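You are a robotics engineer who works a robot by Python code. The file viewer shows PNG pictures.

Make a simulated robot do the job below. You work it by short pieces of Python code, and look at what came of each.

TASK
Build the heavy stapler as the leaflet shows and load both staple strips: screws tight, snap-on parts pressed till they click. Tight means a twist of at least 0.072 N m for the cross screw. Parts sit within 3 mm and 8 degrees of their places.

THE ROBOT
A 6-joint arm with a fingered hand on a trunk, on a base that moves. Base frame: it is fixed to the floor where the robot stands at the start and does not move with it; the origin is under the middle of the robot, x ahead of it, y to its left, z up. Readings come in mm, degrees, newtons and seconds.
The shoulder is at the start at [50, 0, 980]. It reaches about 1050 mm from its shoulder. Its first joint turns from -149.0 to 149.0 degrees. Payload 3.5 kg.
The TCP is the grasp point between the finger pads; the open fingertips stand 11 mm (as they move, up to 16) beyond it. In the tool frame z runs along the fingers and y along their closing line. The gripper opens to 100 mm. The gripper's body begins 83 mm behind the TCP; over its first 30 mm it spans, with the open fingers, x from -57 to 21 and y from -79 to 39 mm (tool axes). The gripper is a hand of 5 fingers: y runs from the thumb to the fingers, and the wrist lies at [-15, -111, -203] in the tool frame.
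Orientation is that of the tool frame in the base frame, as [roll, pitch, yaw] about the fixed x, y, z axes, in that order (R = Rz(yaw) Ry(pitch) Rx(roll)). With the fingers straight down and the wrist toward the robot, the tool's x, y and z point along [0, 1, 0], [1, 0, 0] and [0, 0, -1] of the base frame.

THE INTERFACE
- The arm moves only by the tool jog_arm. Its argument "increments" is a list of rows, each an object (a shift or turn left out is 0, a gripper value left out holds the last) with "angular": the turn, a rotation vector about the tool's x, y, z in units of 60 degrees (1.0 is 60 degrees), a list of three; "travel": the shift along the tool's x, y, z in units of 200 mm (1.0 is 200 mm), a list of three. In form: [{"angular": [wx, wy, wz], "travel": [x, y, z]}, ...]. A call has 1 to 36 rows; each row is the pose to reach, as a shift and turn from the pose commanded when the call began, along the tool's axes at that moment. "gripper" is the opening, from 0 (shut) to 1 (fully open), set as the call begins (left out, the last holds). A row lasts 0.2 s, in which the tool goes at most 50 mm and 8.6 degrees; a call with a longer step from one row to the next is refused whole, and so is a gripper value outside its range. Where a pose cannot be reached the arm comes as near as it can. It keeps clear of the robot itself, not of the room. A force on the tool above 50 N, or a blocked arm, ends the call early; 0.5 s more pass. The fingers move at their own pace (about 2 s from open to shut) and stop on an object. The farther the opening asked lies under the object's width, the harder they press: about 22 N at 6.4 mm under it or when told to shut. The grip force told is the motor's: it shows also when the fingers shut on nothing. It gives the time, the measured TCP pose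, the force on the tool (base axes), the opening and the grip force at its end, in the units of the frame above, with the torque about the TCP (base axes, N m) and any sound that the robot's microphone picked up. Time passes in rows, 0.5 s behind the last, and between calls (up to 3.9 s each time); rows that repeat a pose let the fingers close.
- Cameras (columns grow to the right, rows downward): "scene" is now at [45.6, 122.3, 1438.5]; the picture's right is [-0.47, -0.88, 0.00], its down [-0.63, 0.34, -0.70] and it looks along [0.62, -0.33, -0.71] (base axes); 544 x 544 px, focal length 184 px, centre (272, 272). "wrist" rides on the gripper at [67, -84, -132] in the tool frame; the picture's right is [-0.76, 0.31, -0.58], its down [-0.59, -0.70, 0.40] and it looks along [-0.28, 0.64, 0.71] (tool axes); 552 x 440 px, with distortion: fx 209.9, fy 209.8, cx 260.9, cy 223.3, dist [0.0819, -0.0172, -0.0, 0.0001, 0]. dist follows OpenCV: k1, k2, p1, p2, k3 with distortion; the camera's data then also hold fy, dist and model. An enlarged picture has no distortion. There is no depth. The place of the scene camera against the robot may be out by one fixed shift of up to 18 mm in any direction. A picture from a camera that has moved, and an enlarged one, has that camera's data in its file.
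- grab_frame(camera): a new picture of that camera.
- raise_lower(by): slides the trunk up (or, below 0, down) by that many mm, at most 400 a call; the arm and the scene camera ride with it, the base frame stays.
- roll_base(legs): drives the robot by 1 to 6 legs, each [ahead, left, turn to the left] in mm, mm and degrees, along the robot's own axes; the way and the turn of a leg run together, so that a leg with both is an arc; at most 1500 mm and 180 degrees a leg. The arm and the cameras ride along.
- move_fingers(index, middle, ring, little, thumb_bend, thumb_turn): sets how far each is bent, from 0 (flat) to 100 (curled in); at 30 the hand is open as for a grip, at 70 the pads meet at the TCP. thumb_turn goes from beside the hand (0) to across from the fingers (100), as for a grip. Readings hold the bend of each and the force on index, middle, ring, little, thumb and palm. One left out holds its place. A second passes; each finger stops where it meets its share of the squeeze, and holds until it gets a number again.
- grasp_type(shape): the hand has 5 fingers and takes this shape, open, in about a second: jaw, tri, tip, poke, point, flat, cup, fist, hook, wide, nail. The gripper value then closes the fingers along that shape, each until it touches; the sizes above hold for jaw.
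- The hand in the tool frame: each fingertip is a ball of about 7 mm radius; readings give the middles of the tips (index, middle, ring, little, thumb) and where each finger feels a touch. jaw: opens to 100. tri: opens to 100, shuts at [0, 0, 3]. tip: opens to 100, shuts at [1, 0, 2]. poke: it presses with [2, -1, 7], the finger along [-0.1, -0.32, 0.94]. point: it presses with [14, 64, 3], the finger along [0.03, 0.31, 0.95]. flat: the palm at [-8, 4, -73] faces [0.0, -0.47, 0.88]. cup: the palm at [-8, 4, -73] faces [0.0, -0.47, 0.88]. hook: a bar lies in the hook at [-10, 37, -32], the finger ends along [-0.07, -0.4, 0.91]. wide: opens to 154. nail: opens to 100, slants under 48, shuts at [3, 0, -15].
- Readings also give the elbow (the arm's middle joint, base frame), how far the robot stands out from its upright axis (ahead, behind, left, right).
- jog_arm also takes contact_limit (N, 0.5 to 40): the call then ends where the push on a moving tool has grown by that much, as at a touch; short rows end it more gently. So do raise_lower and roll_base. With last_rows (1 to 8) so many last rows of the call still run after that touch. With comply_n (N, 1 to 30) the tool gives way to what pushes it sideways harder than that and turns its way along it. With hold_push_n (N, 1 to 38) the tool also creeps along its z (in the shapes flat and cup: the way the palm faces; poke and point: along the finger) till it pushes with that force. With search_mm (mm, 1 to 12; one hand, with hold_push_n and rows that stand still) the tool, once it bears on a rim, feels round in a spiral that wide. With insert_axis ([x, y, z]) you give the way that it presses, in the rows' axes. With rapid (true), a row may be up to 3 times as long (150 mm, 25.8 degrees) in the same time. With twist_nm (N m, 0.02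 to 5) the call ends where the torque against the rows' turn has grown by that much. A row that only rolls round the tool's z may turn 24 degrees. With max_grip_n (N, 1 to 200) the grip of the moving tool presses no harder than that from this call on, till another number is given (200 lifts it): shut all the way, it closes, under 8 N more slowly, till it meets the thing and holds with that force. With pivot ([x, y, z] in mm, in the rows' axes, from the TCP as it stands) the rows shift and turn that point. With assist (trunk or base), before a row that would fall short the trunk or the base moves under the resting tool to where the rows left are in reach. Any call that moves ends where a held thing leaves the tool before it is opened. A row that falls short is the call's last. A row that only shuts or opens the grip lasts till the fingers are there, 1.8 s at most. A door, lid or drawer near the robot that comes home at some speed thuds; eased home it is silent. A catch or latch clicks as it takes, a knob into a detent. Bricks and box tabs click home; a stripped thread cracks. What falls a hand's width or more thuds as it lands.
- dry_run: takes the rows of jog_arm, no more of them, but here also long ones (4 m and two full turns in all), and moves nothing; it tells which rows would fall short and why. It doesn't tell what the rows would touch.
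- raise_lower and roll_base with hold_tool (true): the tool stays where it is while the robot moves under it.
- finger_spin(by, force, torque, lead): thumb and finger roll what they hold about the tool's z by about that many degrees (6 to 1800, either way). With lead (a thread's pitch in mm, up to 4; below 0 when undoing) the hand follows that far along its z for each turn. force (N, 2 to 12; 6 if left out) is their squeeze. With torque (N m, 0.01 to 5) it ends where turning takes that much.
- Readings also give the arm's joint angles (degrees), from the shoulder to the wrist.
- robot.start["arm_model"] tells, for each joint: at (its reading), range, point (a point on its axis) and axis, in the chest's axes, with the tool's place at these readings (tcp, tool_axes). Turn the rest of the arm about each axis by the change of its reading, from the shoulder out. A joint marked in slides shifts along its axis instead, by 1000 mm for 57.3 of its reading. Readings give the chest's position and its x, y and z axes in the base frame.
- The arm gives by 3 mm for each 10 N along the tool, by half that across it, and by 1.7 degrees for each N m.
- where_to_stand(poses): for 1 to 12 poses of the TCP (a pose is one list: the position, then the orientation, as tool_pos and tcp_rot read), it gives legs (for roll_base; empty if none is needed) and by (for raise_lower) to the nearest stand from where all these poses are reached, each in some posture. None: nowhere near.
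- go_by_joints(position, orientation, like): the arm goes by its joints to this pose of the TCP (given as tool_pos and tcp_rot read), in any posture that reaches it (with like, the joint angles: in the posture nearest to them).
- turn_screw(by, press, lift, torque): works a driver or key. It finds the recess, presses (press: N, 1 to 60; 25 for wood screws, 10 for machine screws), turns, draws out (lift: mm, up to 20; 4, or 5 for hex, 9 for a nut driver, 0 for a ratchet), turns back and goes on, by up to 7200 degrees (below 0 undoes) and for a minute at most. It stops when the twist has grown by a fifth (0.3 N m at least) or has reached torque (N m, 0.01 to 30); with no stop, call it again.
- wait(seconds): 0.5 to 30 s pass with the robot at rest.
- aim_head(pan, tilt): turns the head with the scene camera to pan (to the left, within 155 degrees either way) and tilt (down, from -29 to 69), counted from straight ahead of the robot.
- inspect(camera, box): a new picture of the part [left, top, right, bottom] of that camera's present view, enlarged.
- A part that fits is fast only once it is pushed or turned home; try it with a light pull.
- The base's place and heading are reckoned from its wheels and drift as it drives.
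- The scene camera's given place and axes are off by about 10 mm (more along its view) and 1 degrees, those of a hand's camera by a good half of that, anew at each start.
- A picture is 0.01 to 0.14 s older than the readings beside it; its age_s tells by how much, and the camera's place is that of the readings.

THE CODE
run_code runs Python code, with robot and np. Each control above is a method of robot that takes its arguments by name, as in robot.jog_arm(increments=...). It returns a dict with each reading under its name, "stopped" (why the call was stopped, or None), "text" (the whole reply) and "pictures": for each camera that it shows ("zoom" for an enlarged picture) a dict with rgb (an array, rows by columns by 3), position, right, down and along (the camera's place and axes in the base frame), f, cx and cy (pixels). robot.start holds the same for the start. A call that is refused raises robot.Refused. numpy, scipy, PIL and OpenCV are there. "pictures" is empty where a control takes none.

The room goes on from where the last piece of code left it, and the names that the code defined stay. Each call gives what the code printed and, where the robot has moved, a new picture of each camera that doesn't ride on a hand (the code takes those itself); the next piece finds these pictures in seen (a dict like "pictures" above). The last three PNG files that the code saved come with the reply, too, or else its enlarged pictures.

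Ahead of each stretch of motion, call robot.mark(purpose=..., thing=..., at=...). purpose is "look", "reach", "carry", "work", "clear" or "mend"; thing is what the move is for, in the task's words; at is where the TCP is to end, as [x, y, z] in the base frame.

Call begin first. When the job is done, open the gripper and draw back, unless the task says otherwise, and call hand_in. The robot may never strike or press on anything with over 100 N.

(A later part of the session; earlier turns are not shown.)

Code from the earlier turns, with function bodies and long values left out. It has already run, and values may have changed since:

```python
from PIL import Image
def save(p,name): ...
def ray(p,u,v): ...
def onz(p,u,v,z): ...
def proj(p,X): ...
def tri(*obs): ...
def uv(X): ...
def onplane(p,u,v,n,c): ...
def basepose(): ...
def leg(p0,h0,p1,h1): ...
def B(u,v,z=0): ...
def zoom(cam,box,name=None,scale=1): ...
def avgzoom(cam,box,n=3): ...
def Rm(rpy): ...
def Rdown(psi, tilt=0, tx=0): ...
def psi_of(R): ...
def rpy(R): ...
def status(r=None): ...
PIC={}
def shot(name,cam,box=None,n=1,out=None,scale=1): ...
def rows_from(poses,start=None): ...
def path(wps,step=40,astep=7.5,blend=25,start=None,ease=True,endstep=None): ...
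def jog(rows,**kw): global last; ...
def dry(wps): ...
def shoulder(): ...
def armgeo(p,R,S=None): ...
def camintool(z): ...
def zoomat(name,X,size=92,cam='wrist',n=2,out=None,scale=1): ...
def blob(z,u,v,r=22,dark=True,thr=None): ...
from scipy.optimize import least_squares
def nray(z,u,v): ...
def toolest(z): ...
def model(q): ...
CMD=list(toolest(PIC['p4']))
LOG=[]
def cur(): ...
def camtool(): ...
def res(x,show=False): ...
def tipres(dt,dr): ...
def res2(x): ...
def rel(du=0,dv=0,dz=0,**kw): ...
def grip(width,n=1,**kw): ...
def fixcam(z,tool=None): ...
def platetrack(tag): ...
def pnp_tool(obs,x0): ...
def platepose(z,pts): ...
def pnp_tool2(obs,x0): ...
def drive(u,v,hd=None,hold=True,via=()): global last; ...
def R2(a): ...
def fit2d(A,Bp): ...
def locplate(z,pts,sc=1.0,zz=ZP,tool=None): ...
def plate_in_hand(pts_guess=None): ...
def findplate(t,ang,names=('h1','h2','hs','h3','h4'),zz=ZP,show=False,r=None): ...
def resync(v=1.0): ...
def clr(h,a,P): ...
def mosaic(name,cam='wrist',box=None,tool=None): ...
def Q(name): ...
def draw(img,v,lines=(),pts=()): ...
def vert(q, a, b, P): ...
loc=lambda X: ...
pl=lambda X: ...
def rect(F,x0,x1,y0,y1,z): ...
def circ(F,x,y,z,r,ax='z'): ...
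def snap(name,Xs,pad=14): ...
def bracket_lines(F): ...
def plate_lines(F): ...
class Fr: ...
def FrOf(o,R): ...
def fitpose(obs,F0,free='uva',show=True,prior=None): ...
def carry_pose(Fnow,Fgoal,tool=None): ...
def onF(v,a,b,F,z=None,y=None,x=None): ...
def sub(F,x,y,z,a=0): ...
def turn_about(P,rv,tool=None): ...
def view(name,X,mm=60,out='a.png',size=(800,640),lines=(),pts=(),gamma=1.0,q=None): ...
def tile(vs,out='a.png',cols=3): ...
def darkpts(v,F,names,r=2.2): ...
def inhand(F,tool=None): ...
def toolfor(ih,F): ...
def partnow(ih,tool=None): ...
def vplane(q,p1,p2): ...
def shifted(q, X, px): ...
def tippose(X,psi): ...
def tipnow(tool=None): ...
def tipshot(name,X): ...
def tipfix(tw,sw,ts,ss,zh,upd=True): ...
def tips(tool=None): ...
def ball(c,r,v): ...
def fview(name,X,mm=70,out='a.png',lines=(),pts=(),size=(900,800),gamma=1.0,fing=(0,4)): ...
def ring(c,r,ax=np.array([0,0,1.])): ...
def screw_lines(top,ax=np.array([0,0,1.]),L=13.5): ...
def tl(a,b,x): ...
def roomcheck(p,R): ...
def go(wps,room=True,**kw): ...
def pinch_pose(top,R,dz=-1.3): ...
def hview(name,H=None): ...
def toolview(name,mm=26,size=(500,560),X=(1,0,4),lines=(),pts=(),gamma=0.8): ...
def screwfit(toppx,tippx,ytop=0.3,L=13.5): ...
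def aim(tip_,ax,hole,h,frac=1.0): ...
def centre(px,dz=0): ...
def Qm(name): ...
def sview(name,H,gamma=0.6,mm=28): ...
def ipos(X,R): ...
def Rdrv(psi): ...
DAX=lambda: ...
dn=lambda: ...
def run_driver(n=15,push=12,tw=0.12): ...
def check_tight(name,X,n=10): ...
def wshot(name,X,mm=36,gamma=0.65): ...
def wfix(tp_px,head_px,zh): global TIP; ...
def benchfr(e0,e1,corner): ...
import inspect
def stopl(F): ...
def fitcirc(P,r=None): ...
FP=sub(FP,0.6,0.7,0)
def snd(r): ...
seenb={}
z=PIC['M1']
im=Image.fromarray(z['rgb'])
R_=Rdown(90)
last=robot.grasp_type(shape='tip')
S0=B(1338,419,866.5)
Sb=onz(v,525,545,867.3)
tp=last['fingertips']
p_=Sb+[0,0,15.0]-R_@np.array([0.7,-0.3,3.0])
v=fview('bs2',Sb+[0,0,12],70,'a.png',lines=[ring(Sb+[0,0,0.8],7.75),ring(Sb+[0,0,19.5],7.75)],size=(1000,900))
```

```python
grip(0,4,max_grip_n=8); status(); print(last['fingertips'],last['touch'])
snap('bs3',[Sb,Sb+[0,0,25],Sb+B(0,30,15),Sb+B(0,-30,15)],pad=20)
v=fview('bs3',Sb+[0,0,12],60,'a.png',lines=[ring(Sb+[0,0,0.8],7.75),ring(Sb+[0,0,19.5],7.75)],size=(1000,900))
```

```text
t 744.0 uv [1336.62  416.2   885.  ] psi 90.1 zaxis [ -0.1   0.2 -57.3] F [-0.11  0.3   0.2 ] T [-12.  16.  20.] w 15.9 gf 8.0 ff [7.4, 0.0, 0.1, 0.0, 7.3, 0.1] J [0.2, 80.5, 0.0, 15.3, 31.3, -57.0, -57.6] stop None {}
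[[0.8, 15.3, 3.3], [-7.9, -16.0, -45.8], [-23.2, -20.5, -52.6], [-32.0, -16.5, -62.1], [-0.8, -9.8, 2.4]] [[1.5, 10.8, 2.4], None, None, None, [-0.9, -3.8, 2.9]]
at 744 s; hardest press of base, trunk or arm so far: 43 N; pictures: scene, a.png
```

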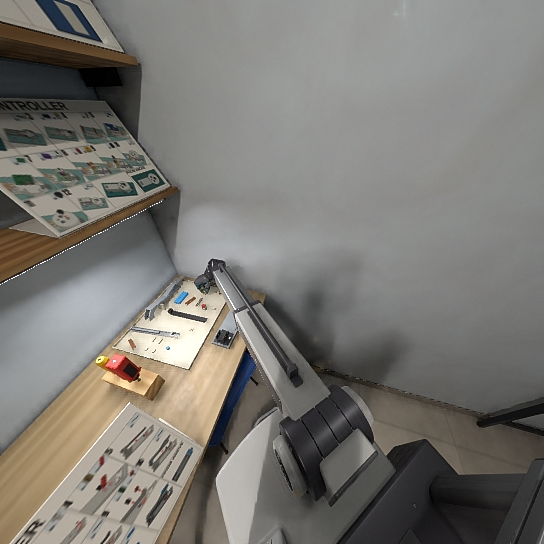

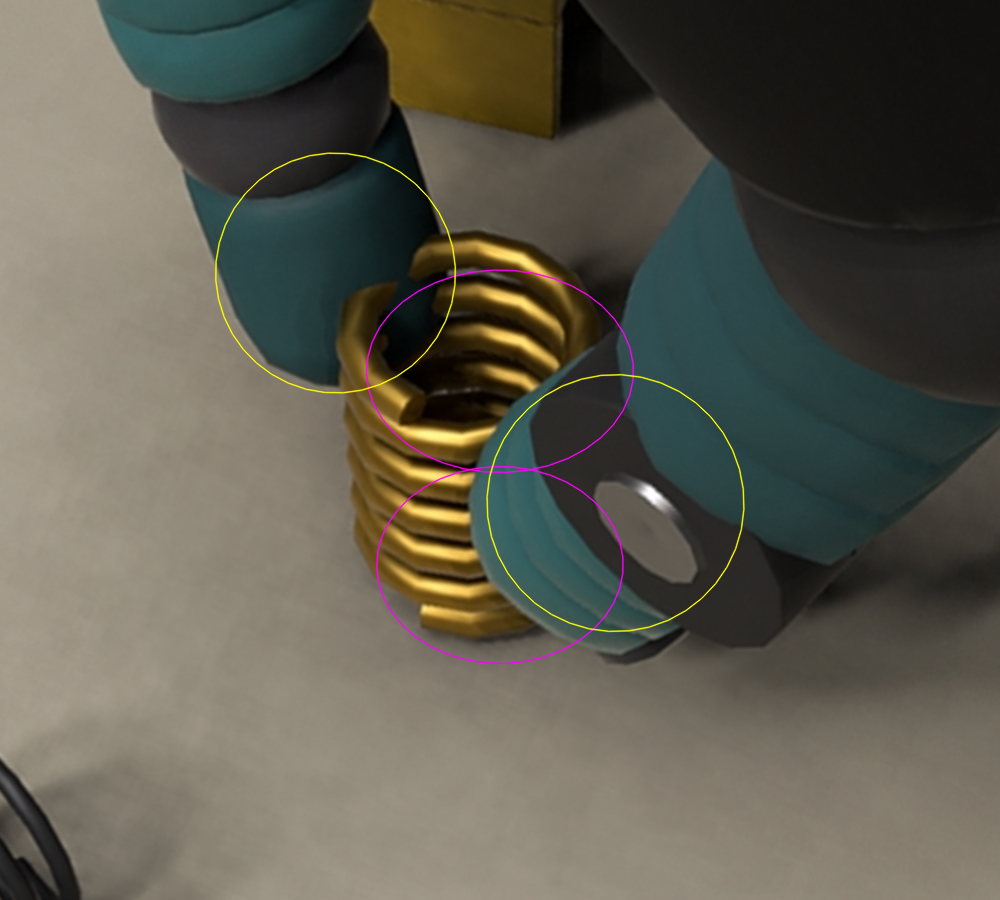

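```python
Sb2=onz(v,473,540,867.3); print(uv(Sb2),vert(v,469,334,Sb2)); Sb2[2]=866.5
IHb=CMD[1].T@(Sb2-CMD[0]); print(IHb.round(2))
Rg=Rdown(88.6); pg=FP(199.8,0,19)-Rg@IHb
robot.mark(purpose='carry',thing='brass spring',at=[float(x) for x in pg-[0,0,19]])
p0=CMD[0].copy()
go([(p0+B(0,0,25),R_),(p0+B(-15,-50,55),R_),(pg+B(10,40,35),Rg),(pg,Rg)],step=38,blend=22)
snap('bs4',[FP(185,0,0),FP(230,35,0),FP(230,-35,0),FP(200,0,45),FP(200,-30,30)])
Sn=CMD[0]+CMD[1]@IHb
v=fview('bs4',FP(208,0,12),80,'a.png',lines=[ring(Sn+[0,0,0.8],7.75),ring(Sn+[0,0,19.5],7.75),(circ(FP,199.8,0,0,4.7),(0,255,0))]+[(L,(0,255,0)) for L in stopl(sub(FP,221.8,0,11.5,90))],size=(1100,1000))
```

```text
[1337.71  418.48  867.3 ] (np.float64(887.0006868338663), np.float64(0.09492453327699342))
[ 0.38  2.16 18.05]
t 746.3 uv [1275.54  184.99  916.6 ] psi 88.5 zaxis [  0.2   0.3 -57.3] F [-0.17  0.38 -0.3 ] T [ 25. -32. -10.] w 16.0 gf 7.8 ff [7.3, 0.0, 0.0, 0.0, 7.3, 0.0] J [13.1, 80.3, 0.0, 4.0, 34.9, -62.5, -68.7] stop None {}
   cmd [1276.56  185.85  915.28] meas-cmd [-0.78 -1.24  1.63] [ 0.34 -0.22 -0.16]
at 746 s; hardest press of base, trunk or arm so far: 43 N; pictures: scene, a.png
```

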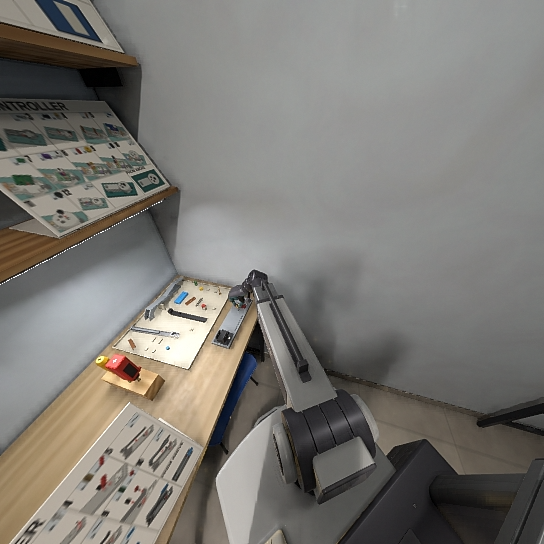

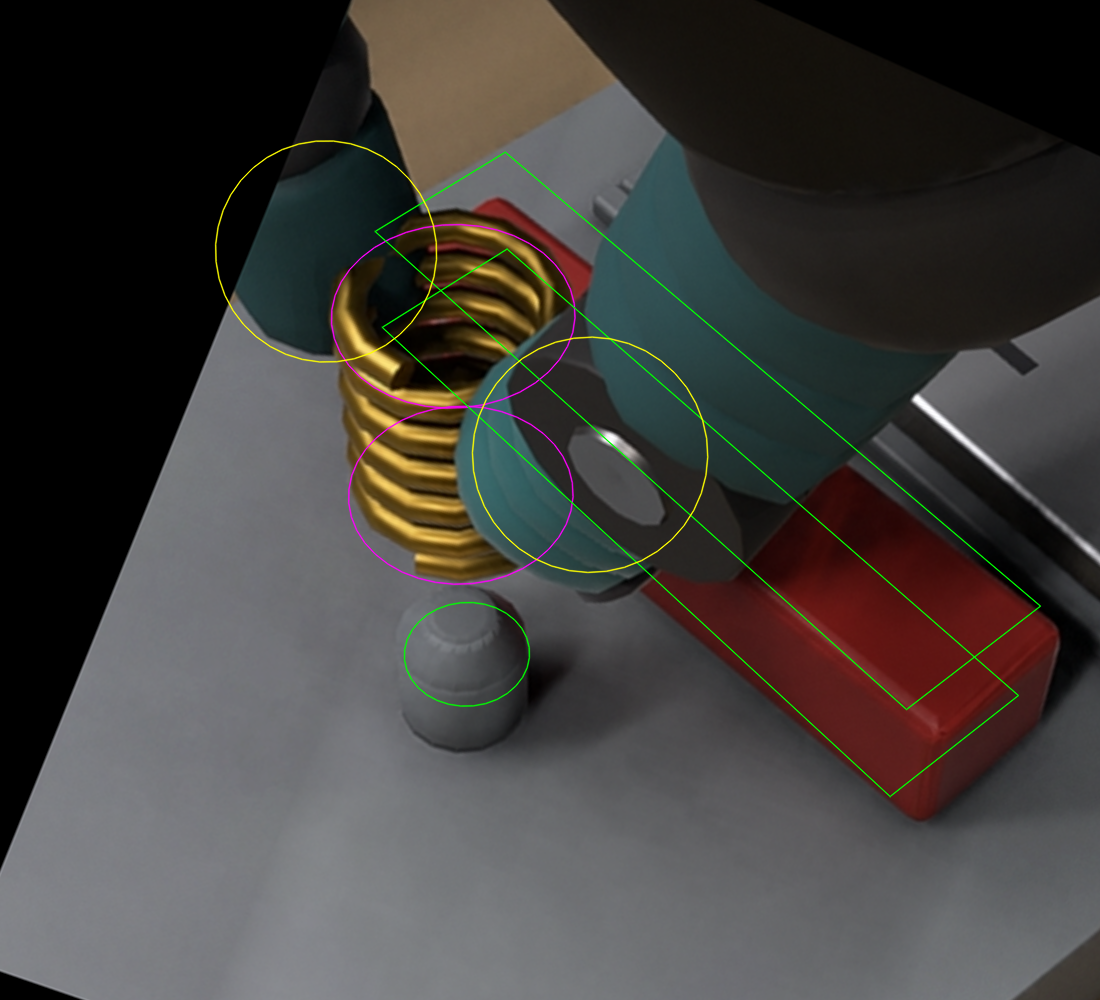

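```python
Pp=[onF(v,a,b,FP,z=-0.7) for a,b in [(402,706),(414,732),(440,748),(468,751),(498,742),(520,722),(528,700)]]
c,e=fitcirc(Pp); print(c,e.round(2))
print('stop',onF(v,939,735,FP,z=10.8),onF(v,1061,630,FP,z=10.8),onF(v,498,195,FP,z=10.8),onF(v,921,824,FP,z=-0.7))
FP=sub(FP,c[0]-199.8,c[1],0); print(FP)
pg=FP(199.8,0,12.5)-Rg@(IHb+[0.1,0.2,-0.3])
go([(pg,Rg)],step=6)
snap('bs5',[FP(185,0,0),FP(230,35,0),FP(230,-35,0),FP(200,0,45),FP(200,-30,30)])
Sn=CMD[0]+CMD[1]@IHb
v=fview('bs5',FP(204,0,10),55,'a.png',lines=[ring(Sn+[0,0,0.8],7.75),ring(Sn+[0,0,19.5],7.75),(circ(FP,199.8,0,0,4.7),(0,255,0))]+[(L,(0,255,0)) for L in stopl(sub(FP,221.8,0,11.5,90))],size=(1100,1000))
```

```text
[197.43  -2.53   4.72] [-0.04  0.04  0.03 -0.01 -0.04 -0.02  0.04]
stop [215.69 -32.15  10.8 ] [228.53 -31.59  10.8 ] [225.42  26.76  10.8 ] [215.51 -32.33  -0.7 ]
Fr(1074.33,190.88,877.70,-1.41,p=0.00,r=0.00)
t 747.2 uv [1274.33  182.14  909.3 ] psi 88.6 zaxis [  0.2   0.3 -57.3] F [-0.58 -0.07  0.  ] T [46. 23.  0.] w 8.5 gf 8.5 ff [7.9, 0.0, 0.0, 0.0, 7.9, 0.0] J [13.1, 79.5, 0.0, 3.9, 35.1, -62.0, -69.2] stop None {}
   cmd [1274.48  183.3   908.27] meas-cmd [-0.02 -1.08  1.22] [ 0.28 -0.19 -0.09]
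at 747 s; hardest press of base, trunk or arm so far: 43 N; pictures: scene, a.png
```

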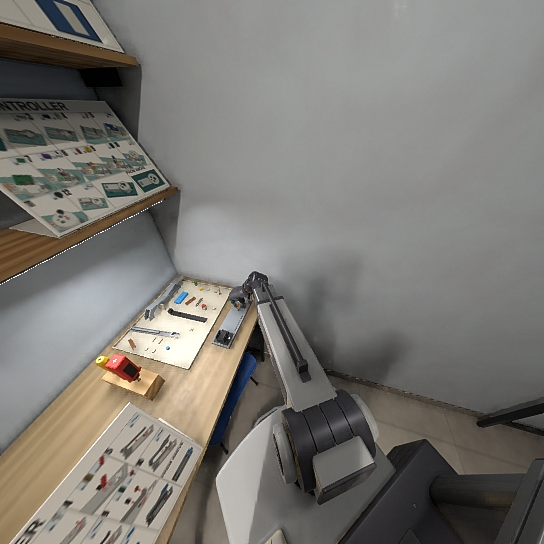

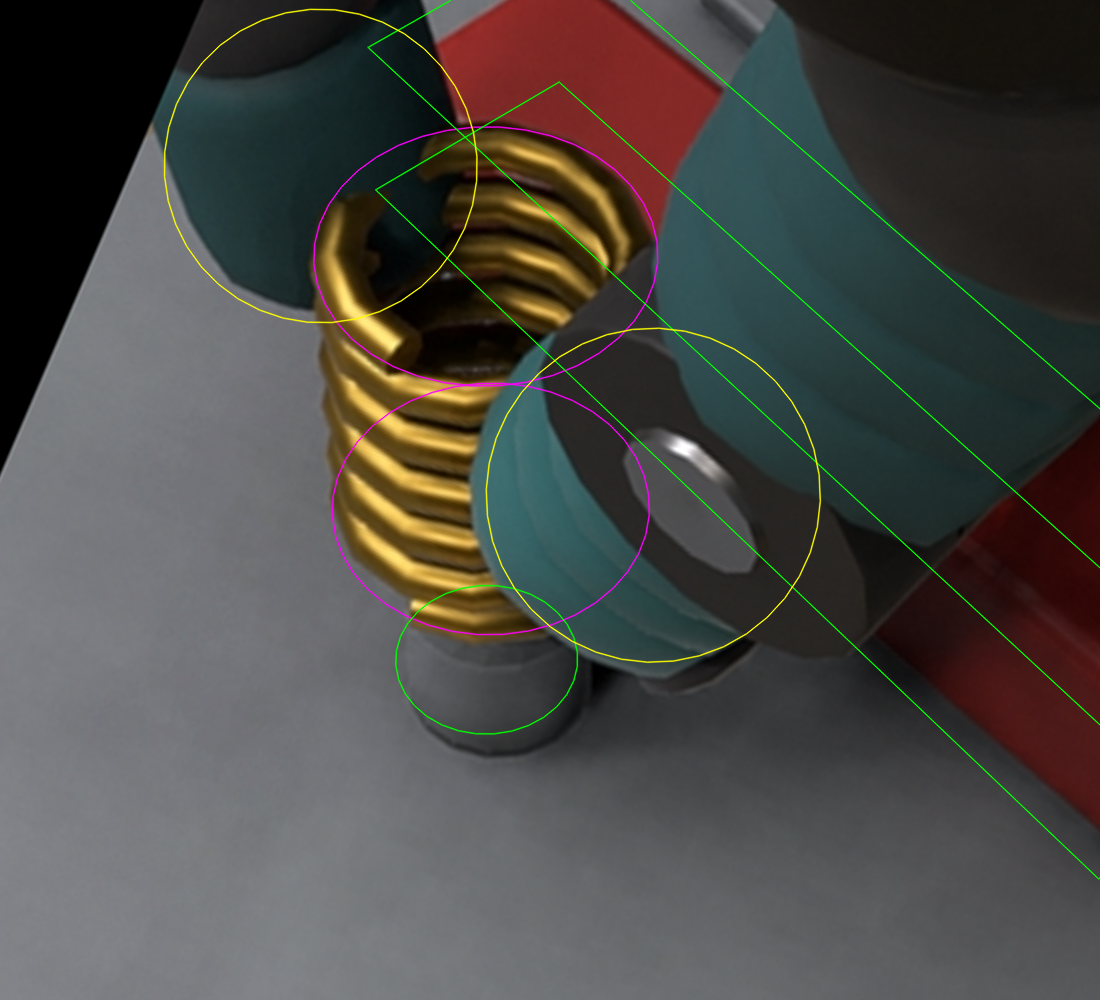

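```python
pg=CMD[0]+B(0.3,-0.4,-15)
go([(pg,Rg)],step=4,contact_limit=2.0)
snap('bs6',[FP(185,0,0),FP(230,35,0),FP(230,-35,0),FP(200,0,45),FP(200,-30,30)])
v=fview('bs6',FP(204,0,10),55,'a.png',lines=[(circ(FP,199.8,0,0.8,7.75),(0,255,0)),(circ(FP,199.8,0,19.5,7.75),(0,255,0))]+[(L,(0,255,0)) for L in stopl(sub(FP,221.8,0,11.5,90))],size=(1100,1000))
```

```text
t 749.0 uv [1275.28  182.88  896.3 ] psi 88.6 zaxis [  0.2   0.3 -57.3] F [-1.   -0.02  0.3 ] T [ 12. -16.   0.] w 9.3 gf 8.1 ff [8.0, 0.0, 0.0, 0.0, 7.9, 0.1] J [13.2, 78.2, 0.0, 4.0, 35.5, -60.9, -70.1] stop stopped in row 6: the force on the tool changed by as much as was asked; the commanded pose now lies on the row's line, as far along as the tool got {}
   cmd [1274.89  182.84  896.46] meas-cmd [0. 0. 0.] [0. 0. 0.]
at 749 s; hardest press of base, trunk or arm so far: 43 N; pictures: scene, a.png
```

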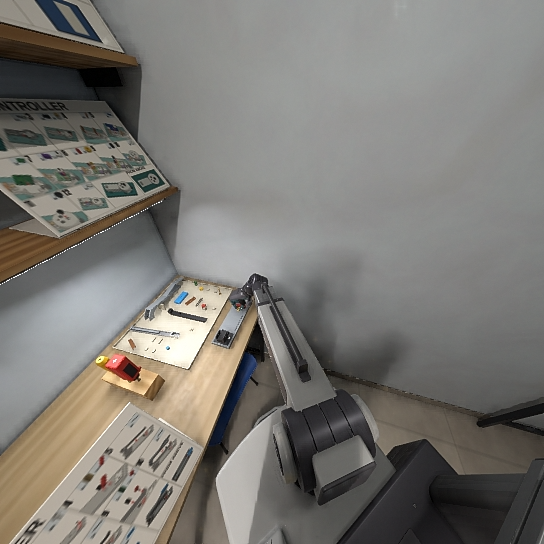

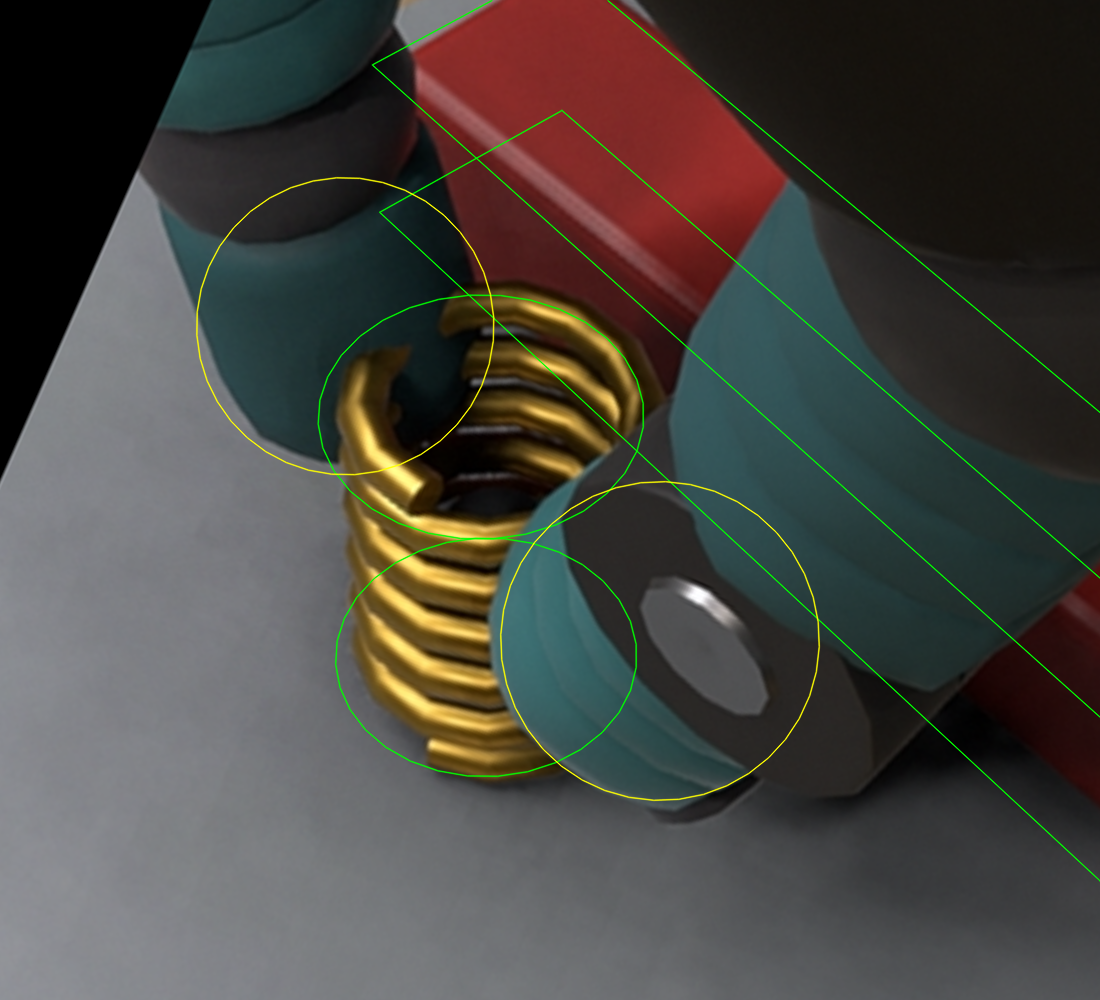

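```python
q=Q('M1'); print(uv(q['position']))
vm1=view('M1',B(1068,440,880),90,'a.png',size=(1100,1000),gamma=0.9)
vm2=view('M1',B(1050,590,880),130,'b.png',size=(1100,1000),gamma=0.9)
zs=zoomat('mg0',B(1057,535,880),size=90,cam='scene',out='c.png',scale=2)
```

```text
[1167.26  259.45 1092.34]
at 749 s; hardest press of base, trunk or arm so far: 43 N; pictures: a.png, b.png, c.png
```

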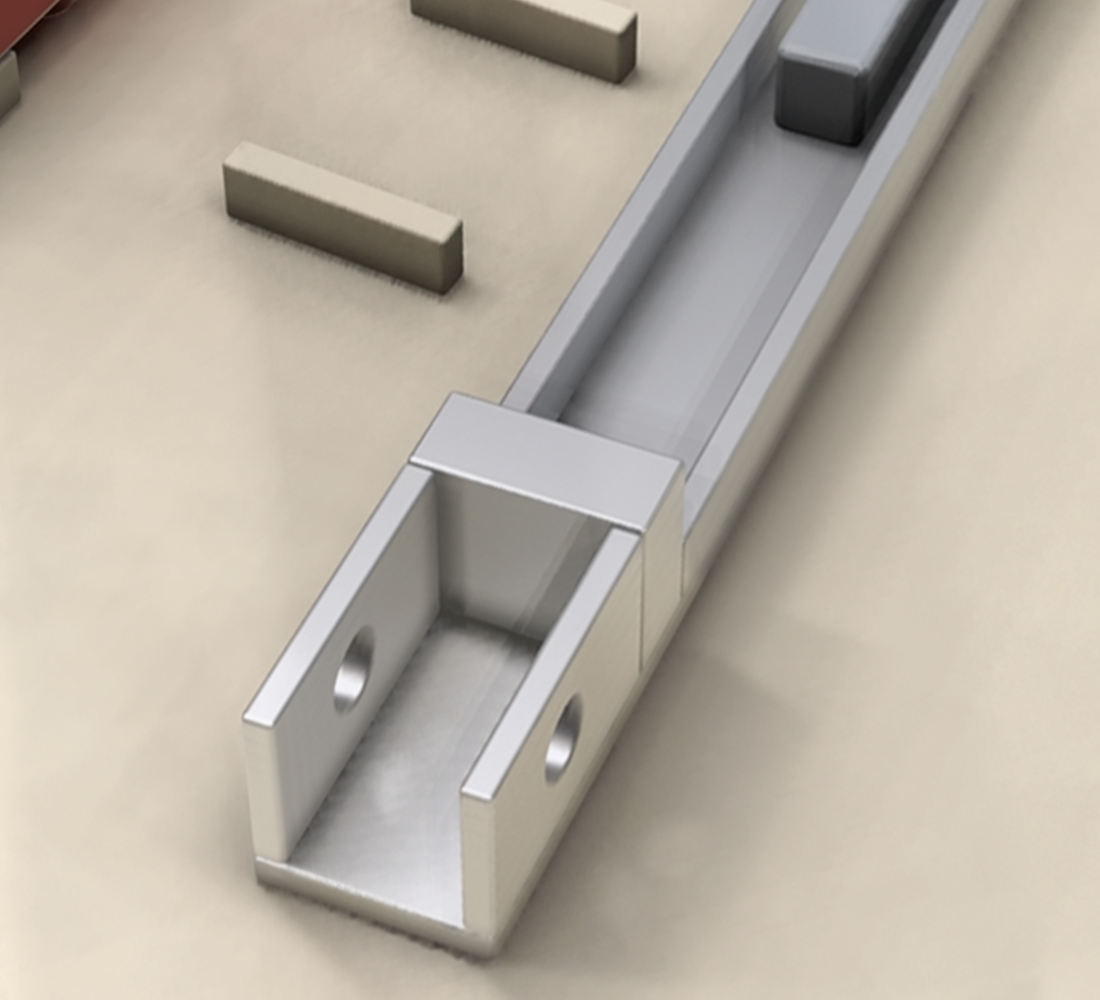

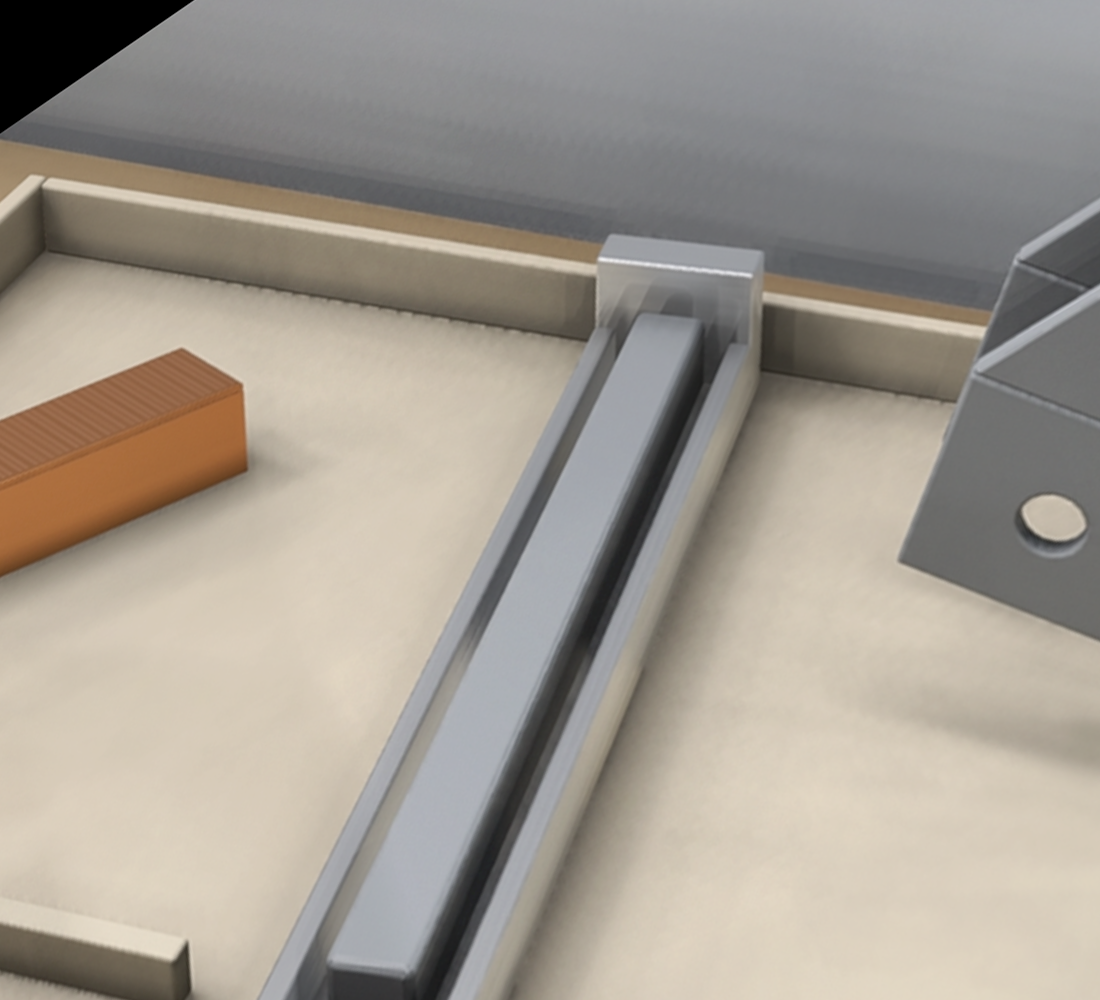

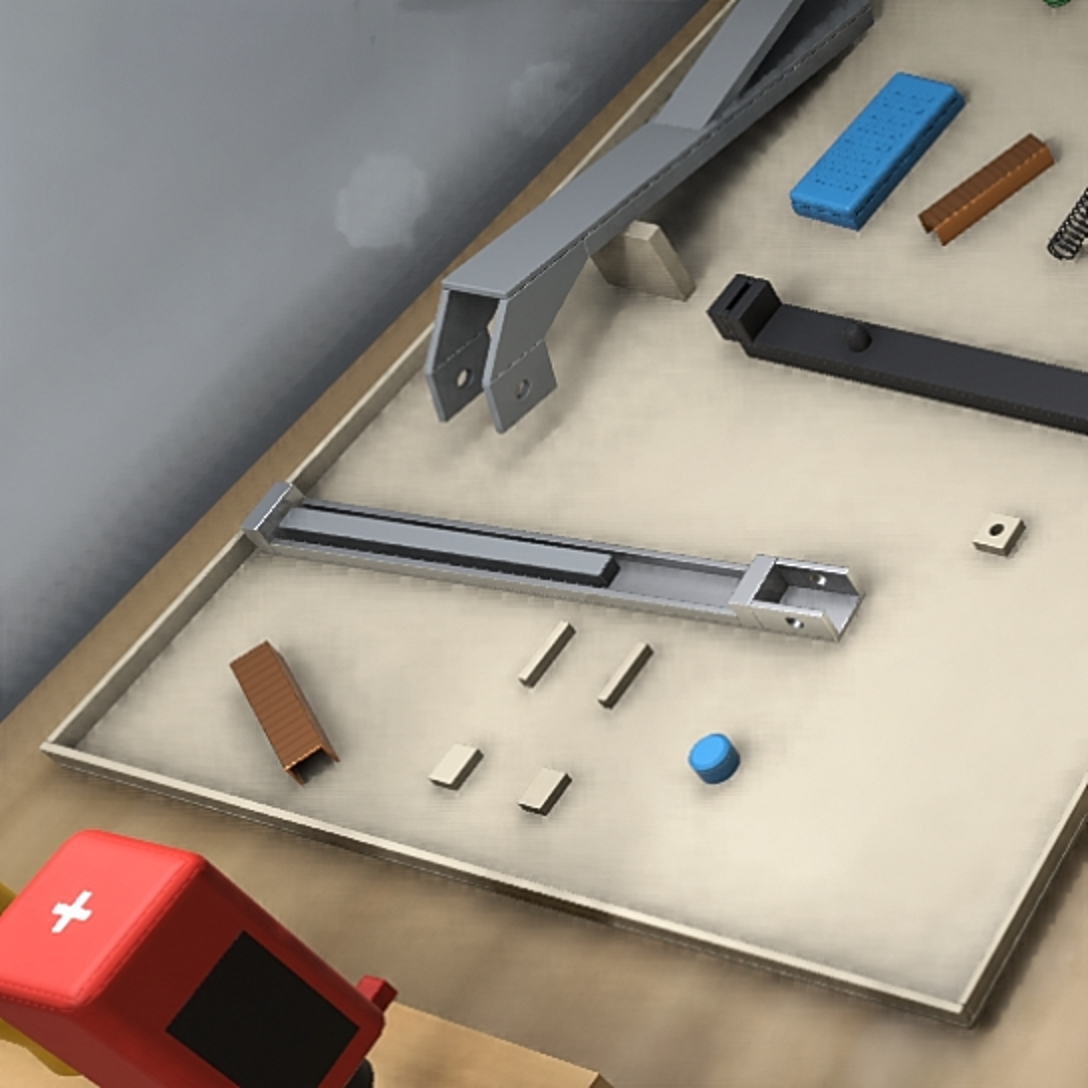

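```python
names=['u','v','a','p','W','H','xe','xb','hw','xr','zr','wr','xn','L','hn','xh','zh']
x0=dict(u=1070,v=412,a=96,p=0,W=11,H=21,xe=28,xb=38,hw=10,xr=100,zr=13,wr=5,xn=240,L=250,hn=22,xh=14,zh=12)
def mobs(d):
    W=d['W']
    return [(vm1,(0,-W,0),(497,958)),(vm1,(0,W,0),(256,882)),(vm1,(0,W,d['H']),(242,719)),(vm1,(0,-W,d['H']),(493,799)),
     (vm1,(d['xe'],W,d['H']),(406,464)),(vm1,(d['xe'],-W,d['H']),(642,535)),(vm1,(d['xb'],W,d['H']+0.5),(453,392)),(vm1,(d['xb'],-W,d['H']+0.5),(685,460)),
     (vm1,(d['xb'],-W,d['hw']),(684,542)),(vm1,(d['xh'],-W,d['zh']),(564,738)),(vm1,(d['xh'],W-2.8,d['zh']),(355,669)),
     (vm1,(d['xr'],d['wr'],d['zr']),(778,51)),(vm1,(d['xr'],-d['wr'],d['zr']),(866,72)),(vm1,(d['xr'],d['wr'],2.8),(775,128)),(vm1,(d['xr'],-d['wr'],2.8),(862,148)),
     (vm2,(d['xn'],W,d['hn']),(597,255)),(vm2,(d['xn'],-W,d['hn']),(754,277)),(vm2,(d['L'],W,d['hn']),(609,234)),(vm2,(d['L'],-W,d['hn']),(764,253)),
     (vm2,(d['xn'],-W,d['hw']),(749,346)),(vm2,(d['xn'],W,d['hw']),(597,327)),(vm2,(d['xn'],d['wr'],d['zr']),(640,312)),(vm2,(d['xn'],-d['wr'],d['zr']),(703,320)),
     (vm2,(d['xr'],d['wr'],d['zr']),(328,962)),(vm2,(d['xr'],-d['wr'],d['zr']),(417,971))]
def f(x):
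    d=dict(zip(names,x)); F=Fr(d['u'],d['v'],866.5,d['a'],d['p']); r=[]
    for v_,P,px in mobs(d):
        X=F(*P); r+=list((proj(v_,X)[0]-px)*np.linalg.norm(X-v_['position'])/v_['f'])
    return r
o=least_squares(f,[x0[k] for k in names]); MD=dict(zip(names,o.x.round(2))); print({k:float(x) for k,x in MD.items()}); print(np.linalg.norm(o.fun.reshape(-1,2),axis=1).round(2))
C=np.linalg.inv(o.jac.T@o.jac)*0.15**2; print(dict(zip(names,np.sqrt(np.diag(C)).round(2).tolist())))
FM=Fr(MD['u'],MD['v'],866.5,MD['a'],MD['p']); print(uv(FM(MD['L'],0,0)), uv(onz(vm2,760,372,866.5)),uv(onz(vm2,590,338,866.5)))
Image.fromarray(vm2['img']).save('a.png')
```

```text
{'u': 1071.66, 'v': 404.91, 'a': 95.59, 'p': 0.31, 'W': 10.31, 'H': 19.13, 'xe': 29.49, 'xb': 38.41, 'hw': 9.61, 'xr': 99.48, 'zr': 12.37, 'wr': 4.35, 'xn': 238.92, 'L': 245.8, 'hn': 19.82, 'xh': 13.31, 'zh': 12.2}
[0.22 0.37 0.06 0.24 0.08 0.24 0.26 0.12 0.3  0.05 0.04 0.3  0.11 0.09
 0.27 0.32 0.33 0.07 0.26 0.21 0.1  0.19 0.38 0.2  0.41]
{'u': 0.07, 'v': 0.11, 'a': 0.12, 'p': 0.32, 'W': 0.05, 'H': 0.18, 'xe': 0.22, 'xb': 0.24, 'hw': 0.19, 'xr': 0.67, 'zr': 0.15, 'wr': 0.06, 'xn': 2.46, 'L': 2.58, 'hn': 0.2, 'xh': 0.29, 'zh': 0.35}
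[1047.72  649.54  865.17] [1057.98  651.59  866.5 ] [1033.44  652.99  866.5 ]
at 749 s; hardest press of base, trunk or arm so far: 43 N; pictures: a.png
```

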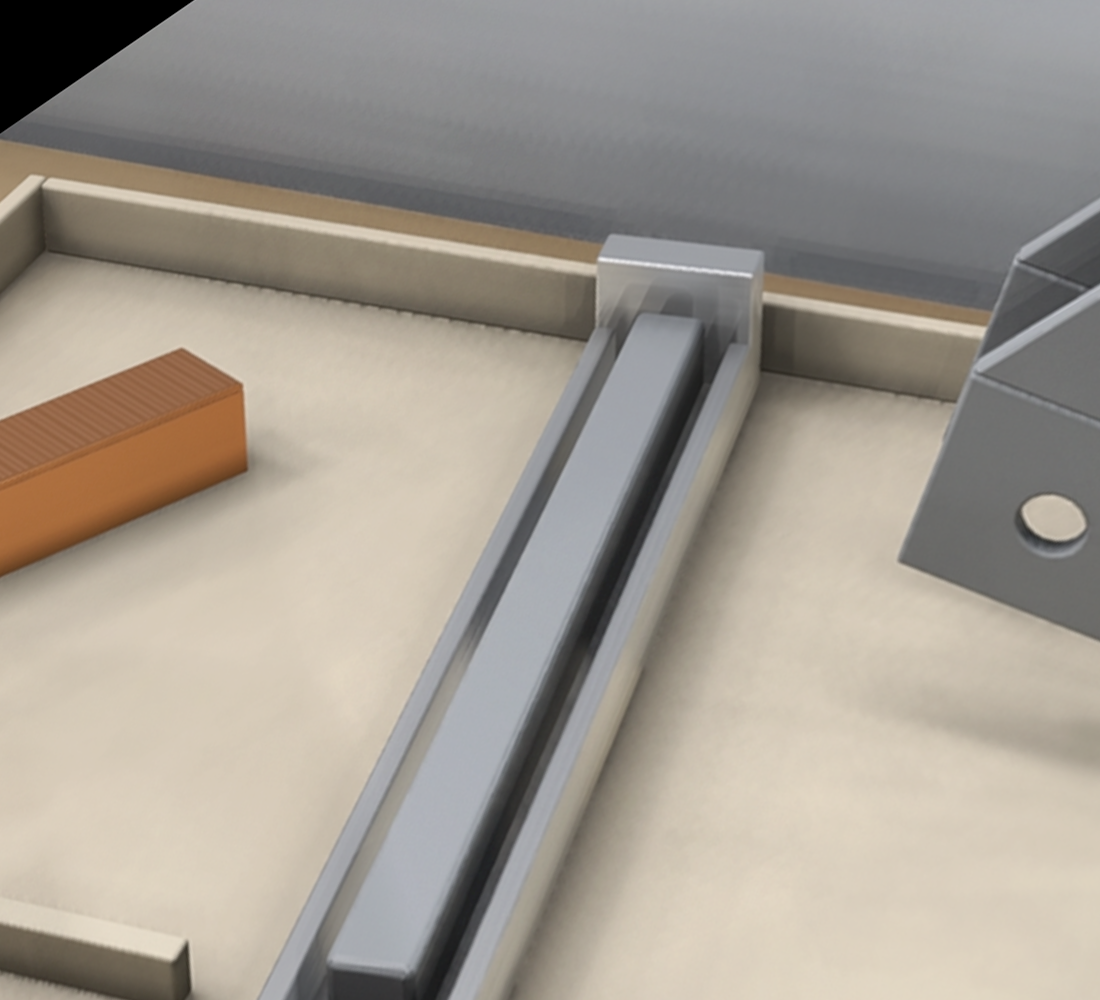

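```python
robot.mark(purpose='clear',thing='brass spring',at=[float(x) for x in CMD[0]+[0,0,30]])
grip(34,2,max_grip_n=200)
FM=Fr(1072.5,403.5,866.5,95.6)
Rm1=Rdown(185.6,tilt=-6.5); pm=FM(133,0,12)
robot.mark(purpose='reach',thing='magazine',at=[float(x) for x in pm])
go([(CMD[0]+[0,0,32],CMD[1]),(B(1250,240,960),Rdown(100)),(B(1150,390,965),Rdown(145,tilt=-3))],step=40,blend=22)
last=robot.grasp_type(shape='tri')
z=zoomat('sp_ok',FP(205,0,10),size=90,cam='scene',out='b.png',scale=2)
drive(870,-241,44.6,hold=True)
mosaic('M3',box=[60,0,552,440]); im=Image.fromarray(PIC['M3']['rgb']); im.thumbnail((1500,1500)); im.save('a.png')
```

```text
t 753.5 uv [1149.08  392.05  965.5 ] psi 145.2 zaxis [  1.7   2.3 -57.2] F [0.32 0.25 0.8 ] T [11. 34. 20.] w 28.8 gf 0.2 ff [0.0, 0.0, 0.1, 0.1, 0.1, 0.0] J [-7.8, 86.5, 0.0, 11.8, 37.1, -86.8, -96.2] stop None {}
   cmd [1150.75  391.54  964.8 ] meas-cmd [ 1.    2.06 -0.26] [-0.23  0.01  0.27]
t 756.7 uv [1149.62  391.2   963.6 ] psi 145.0 zaxis [  1.8   2.3 -57.2] F [ 0.17  0.76 -0.5 ] T [-6.  8.  0.] w 99.4 gf 0.1 ff [0.1, 0.0, 0.1, 0.0, 0.0, 0.1] J [-12.9, 86.1, 0.0, 9.0, 37.0, -83.1, -91.8] stop None {}
   base [ 871.72 -240.26] 44.9
at 757 s; hardest press of base, trunk or arm so far: 43 N; pictures: scene, b.png, a.png
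```

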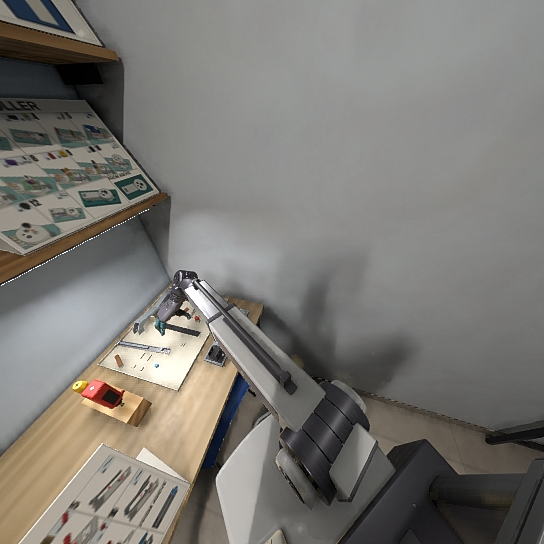

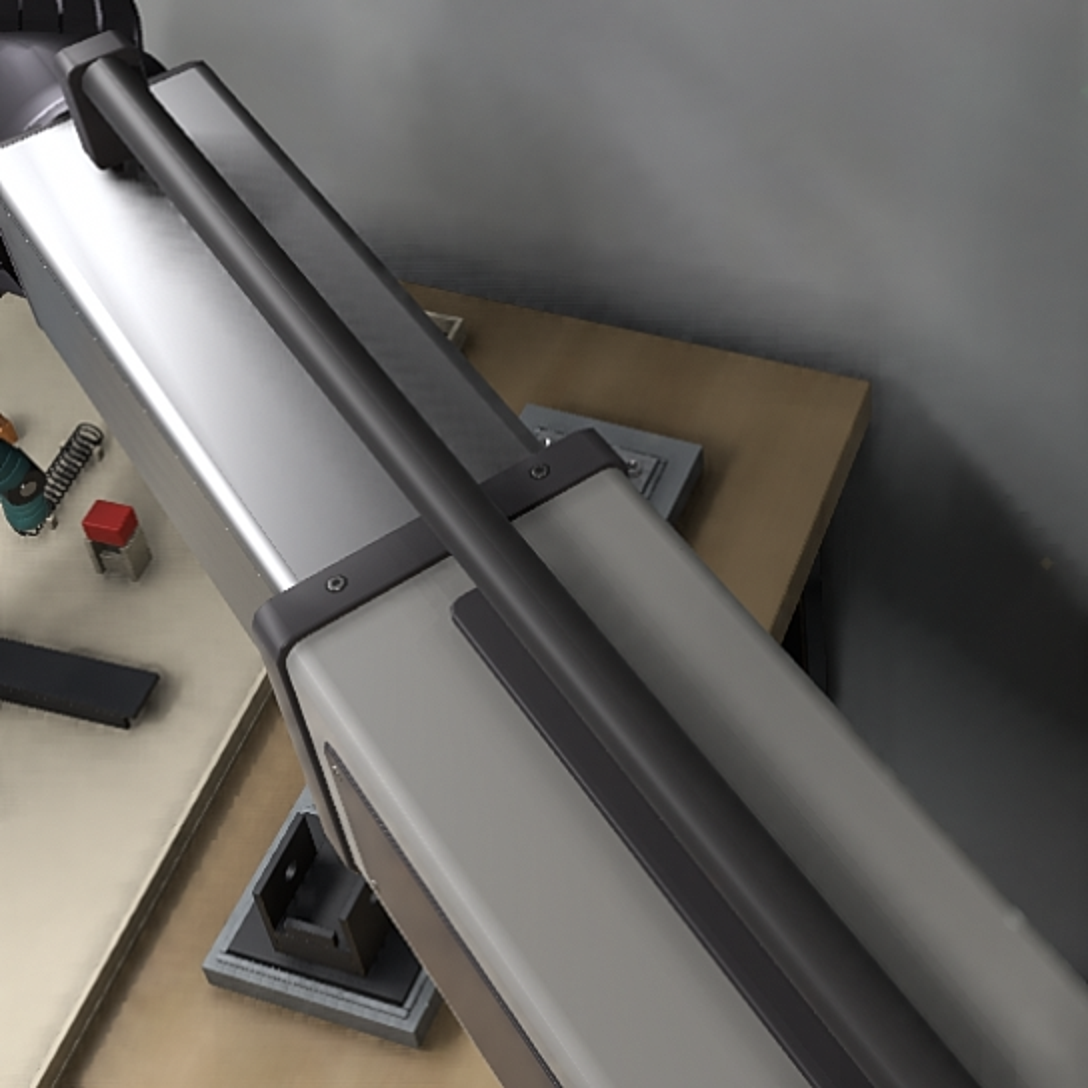

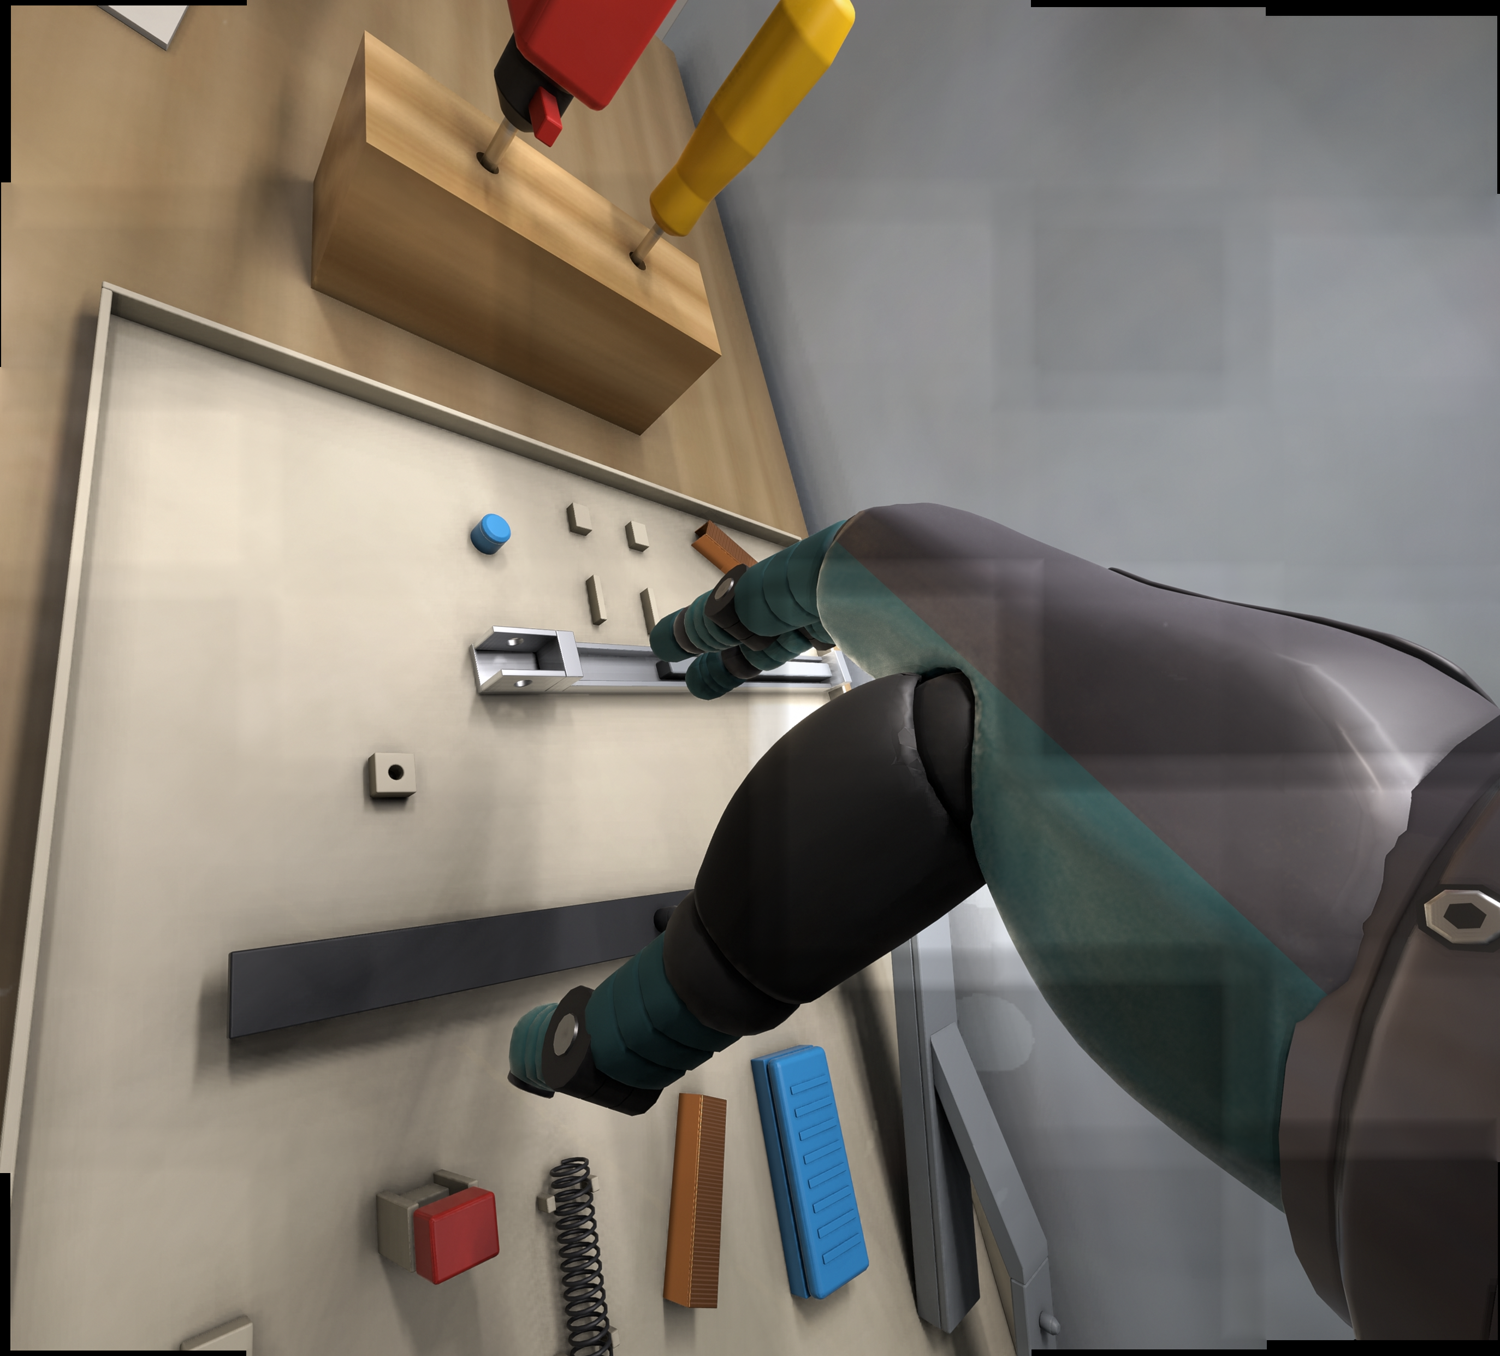

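```python
def magl(F):
    W=10.35
    return [rect(F,0,246,-W,W,0),rect(F,0,29.5,-W,W,19.2),rect(F,29.5,38.4,-W,W,19.7),rect(F,38.4,239,-W,W,9.6),rect(F,99.5,239,-4.35,4.35,12.4),rect(F,239,246,-W,W,19.8),circ(F,13.3,-W,12.2,3.1,'y'),circ(F,13.3,W,12.2,3.1,'y')]
pm=FM(133,0,12+30)
go([(B(1090,490,960),Rdown(175,tilt=-5)),(pm,Rm1)],step=36,gripper=0.40)
snap('mg1',[FM(0,15,0),FM(0,-15,20),FM(246,0,20),FM(133,35,30),FM(133,-35,30)])
v1=fview('mg1',FM(40,0,10),110,'a.png',lines=magl(FM),size=(1100,1000),fing=(0,1,4))
v2=fview('mg1',FM(130,0,10),130,'b.png',lines=magl(FM),size=(1100,1000),fing=(0,1,4)); print(last['fingertips'])
```

```text
t 758.8 uv [1058.06  536.24  907.8 ] psi -174.2 zaxis [ -0.7   6.7 -56.9] F [ 0.38 -0.97 -0.2 ] T [-10. -20. -10.] w 39.9 gf 0.2 ff [0.0, 0.1, 0.0, 0.0, 0.1, 0.0] J [-25.5, 82.9, 0.0, 18.1, 35.9, -94.3, -118.6] stop None {}
   cmd [1059.45  536.29  908.19] meas-cmd [-0.11  0.71 -0.51] [0.13 0.02 0.09]
[[7.1, 27.0, 3.9], [-9.5, 27.0, 3.9], [-24.0, -15.9, -39.6], [-33.1, -16.2, -47.4], [-0.3, -28.1, 2.8]]
at 759 s; hardest press of base, trunk or arm so far: 43 N; pictures: scene, a.png, b.png
```

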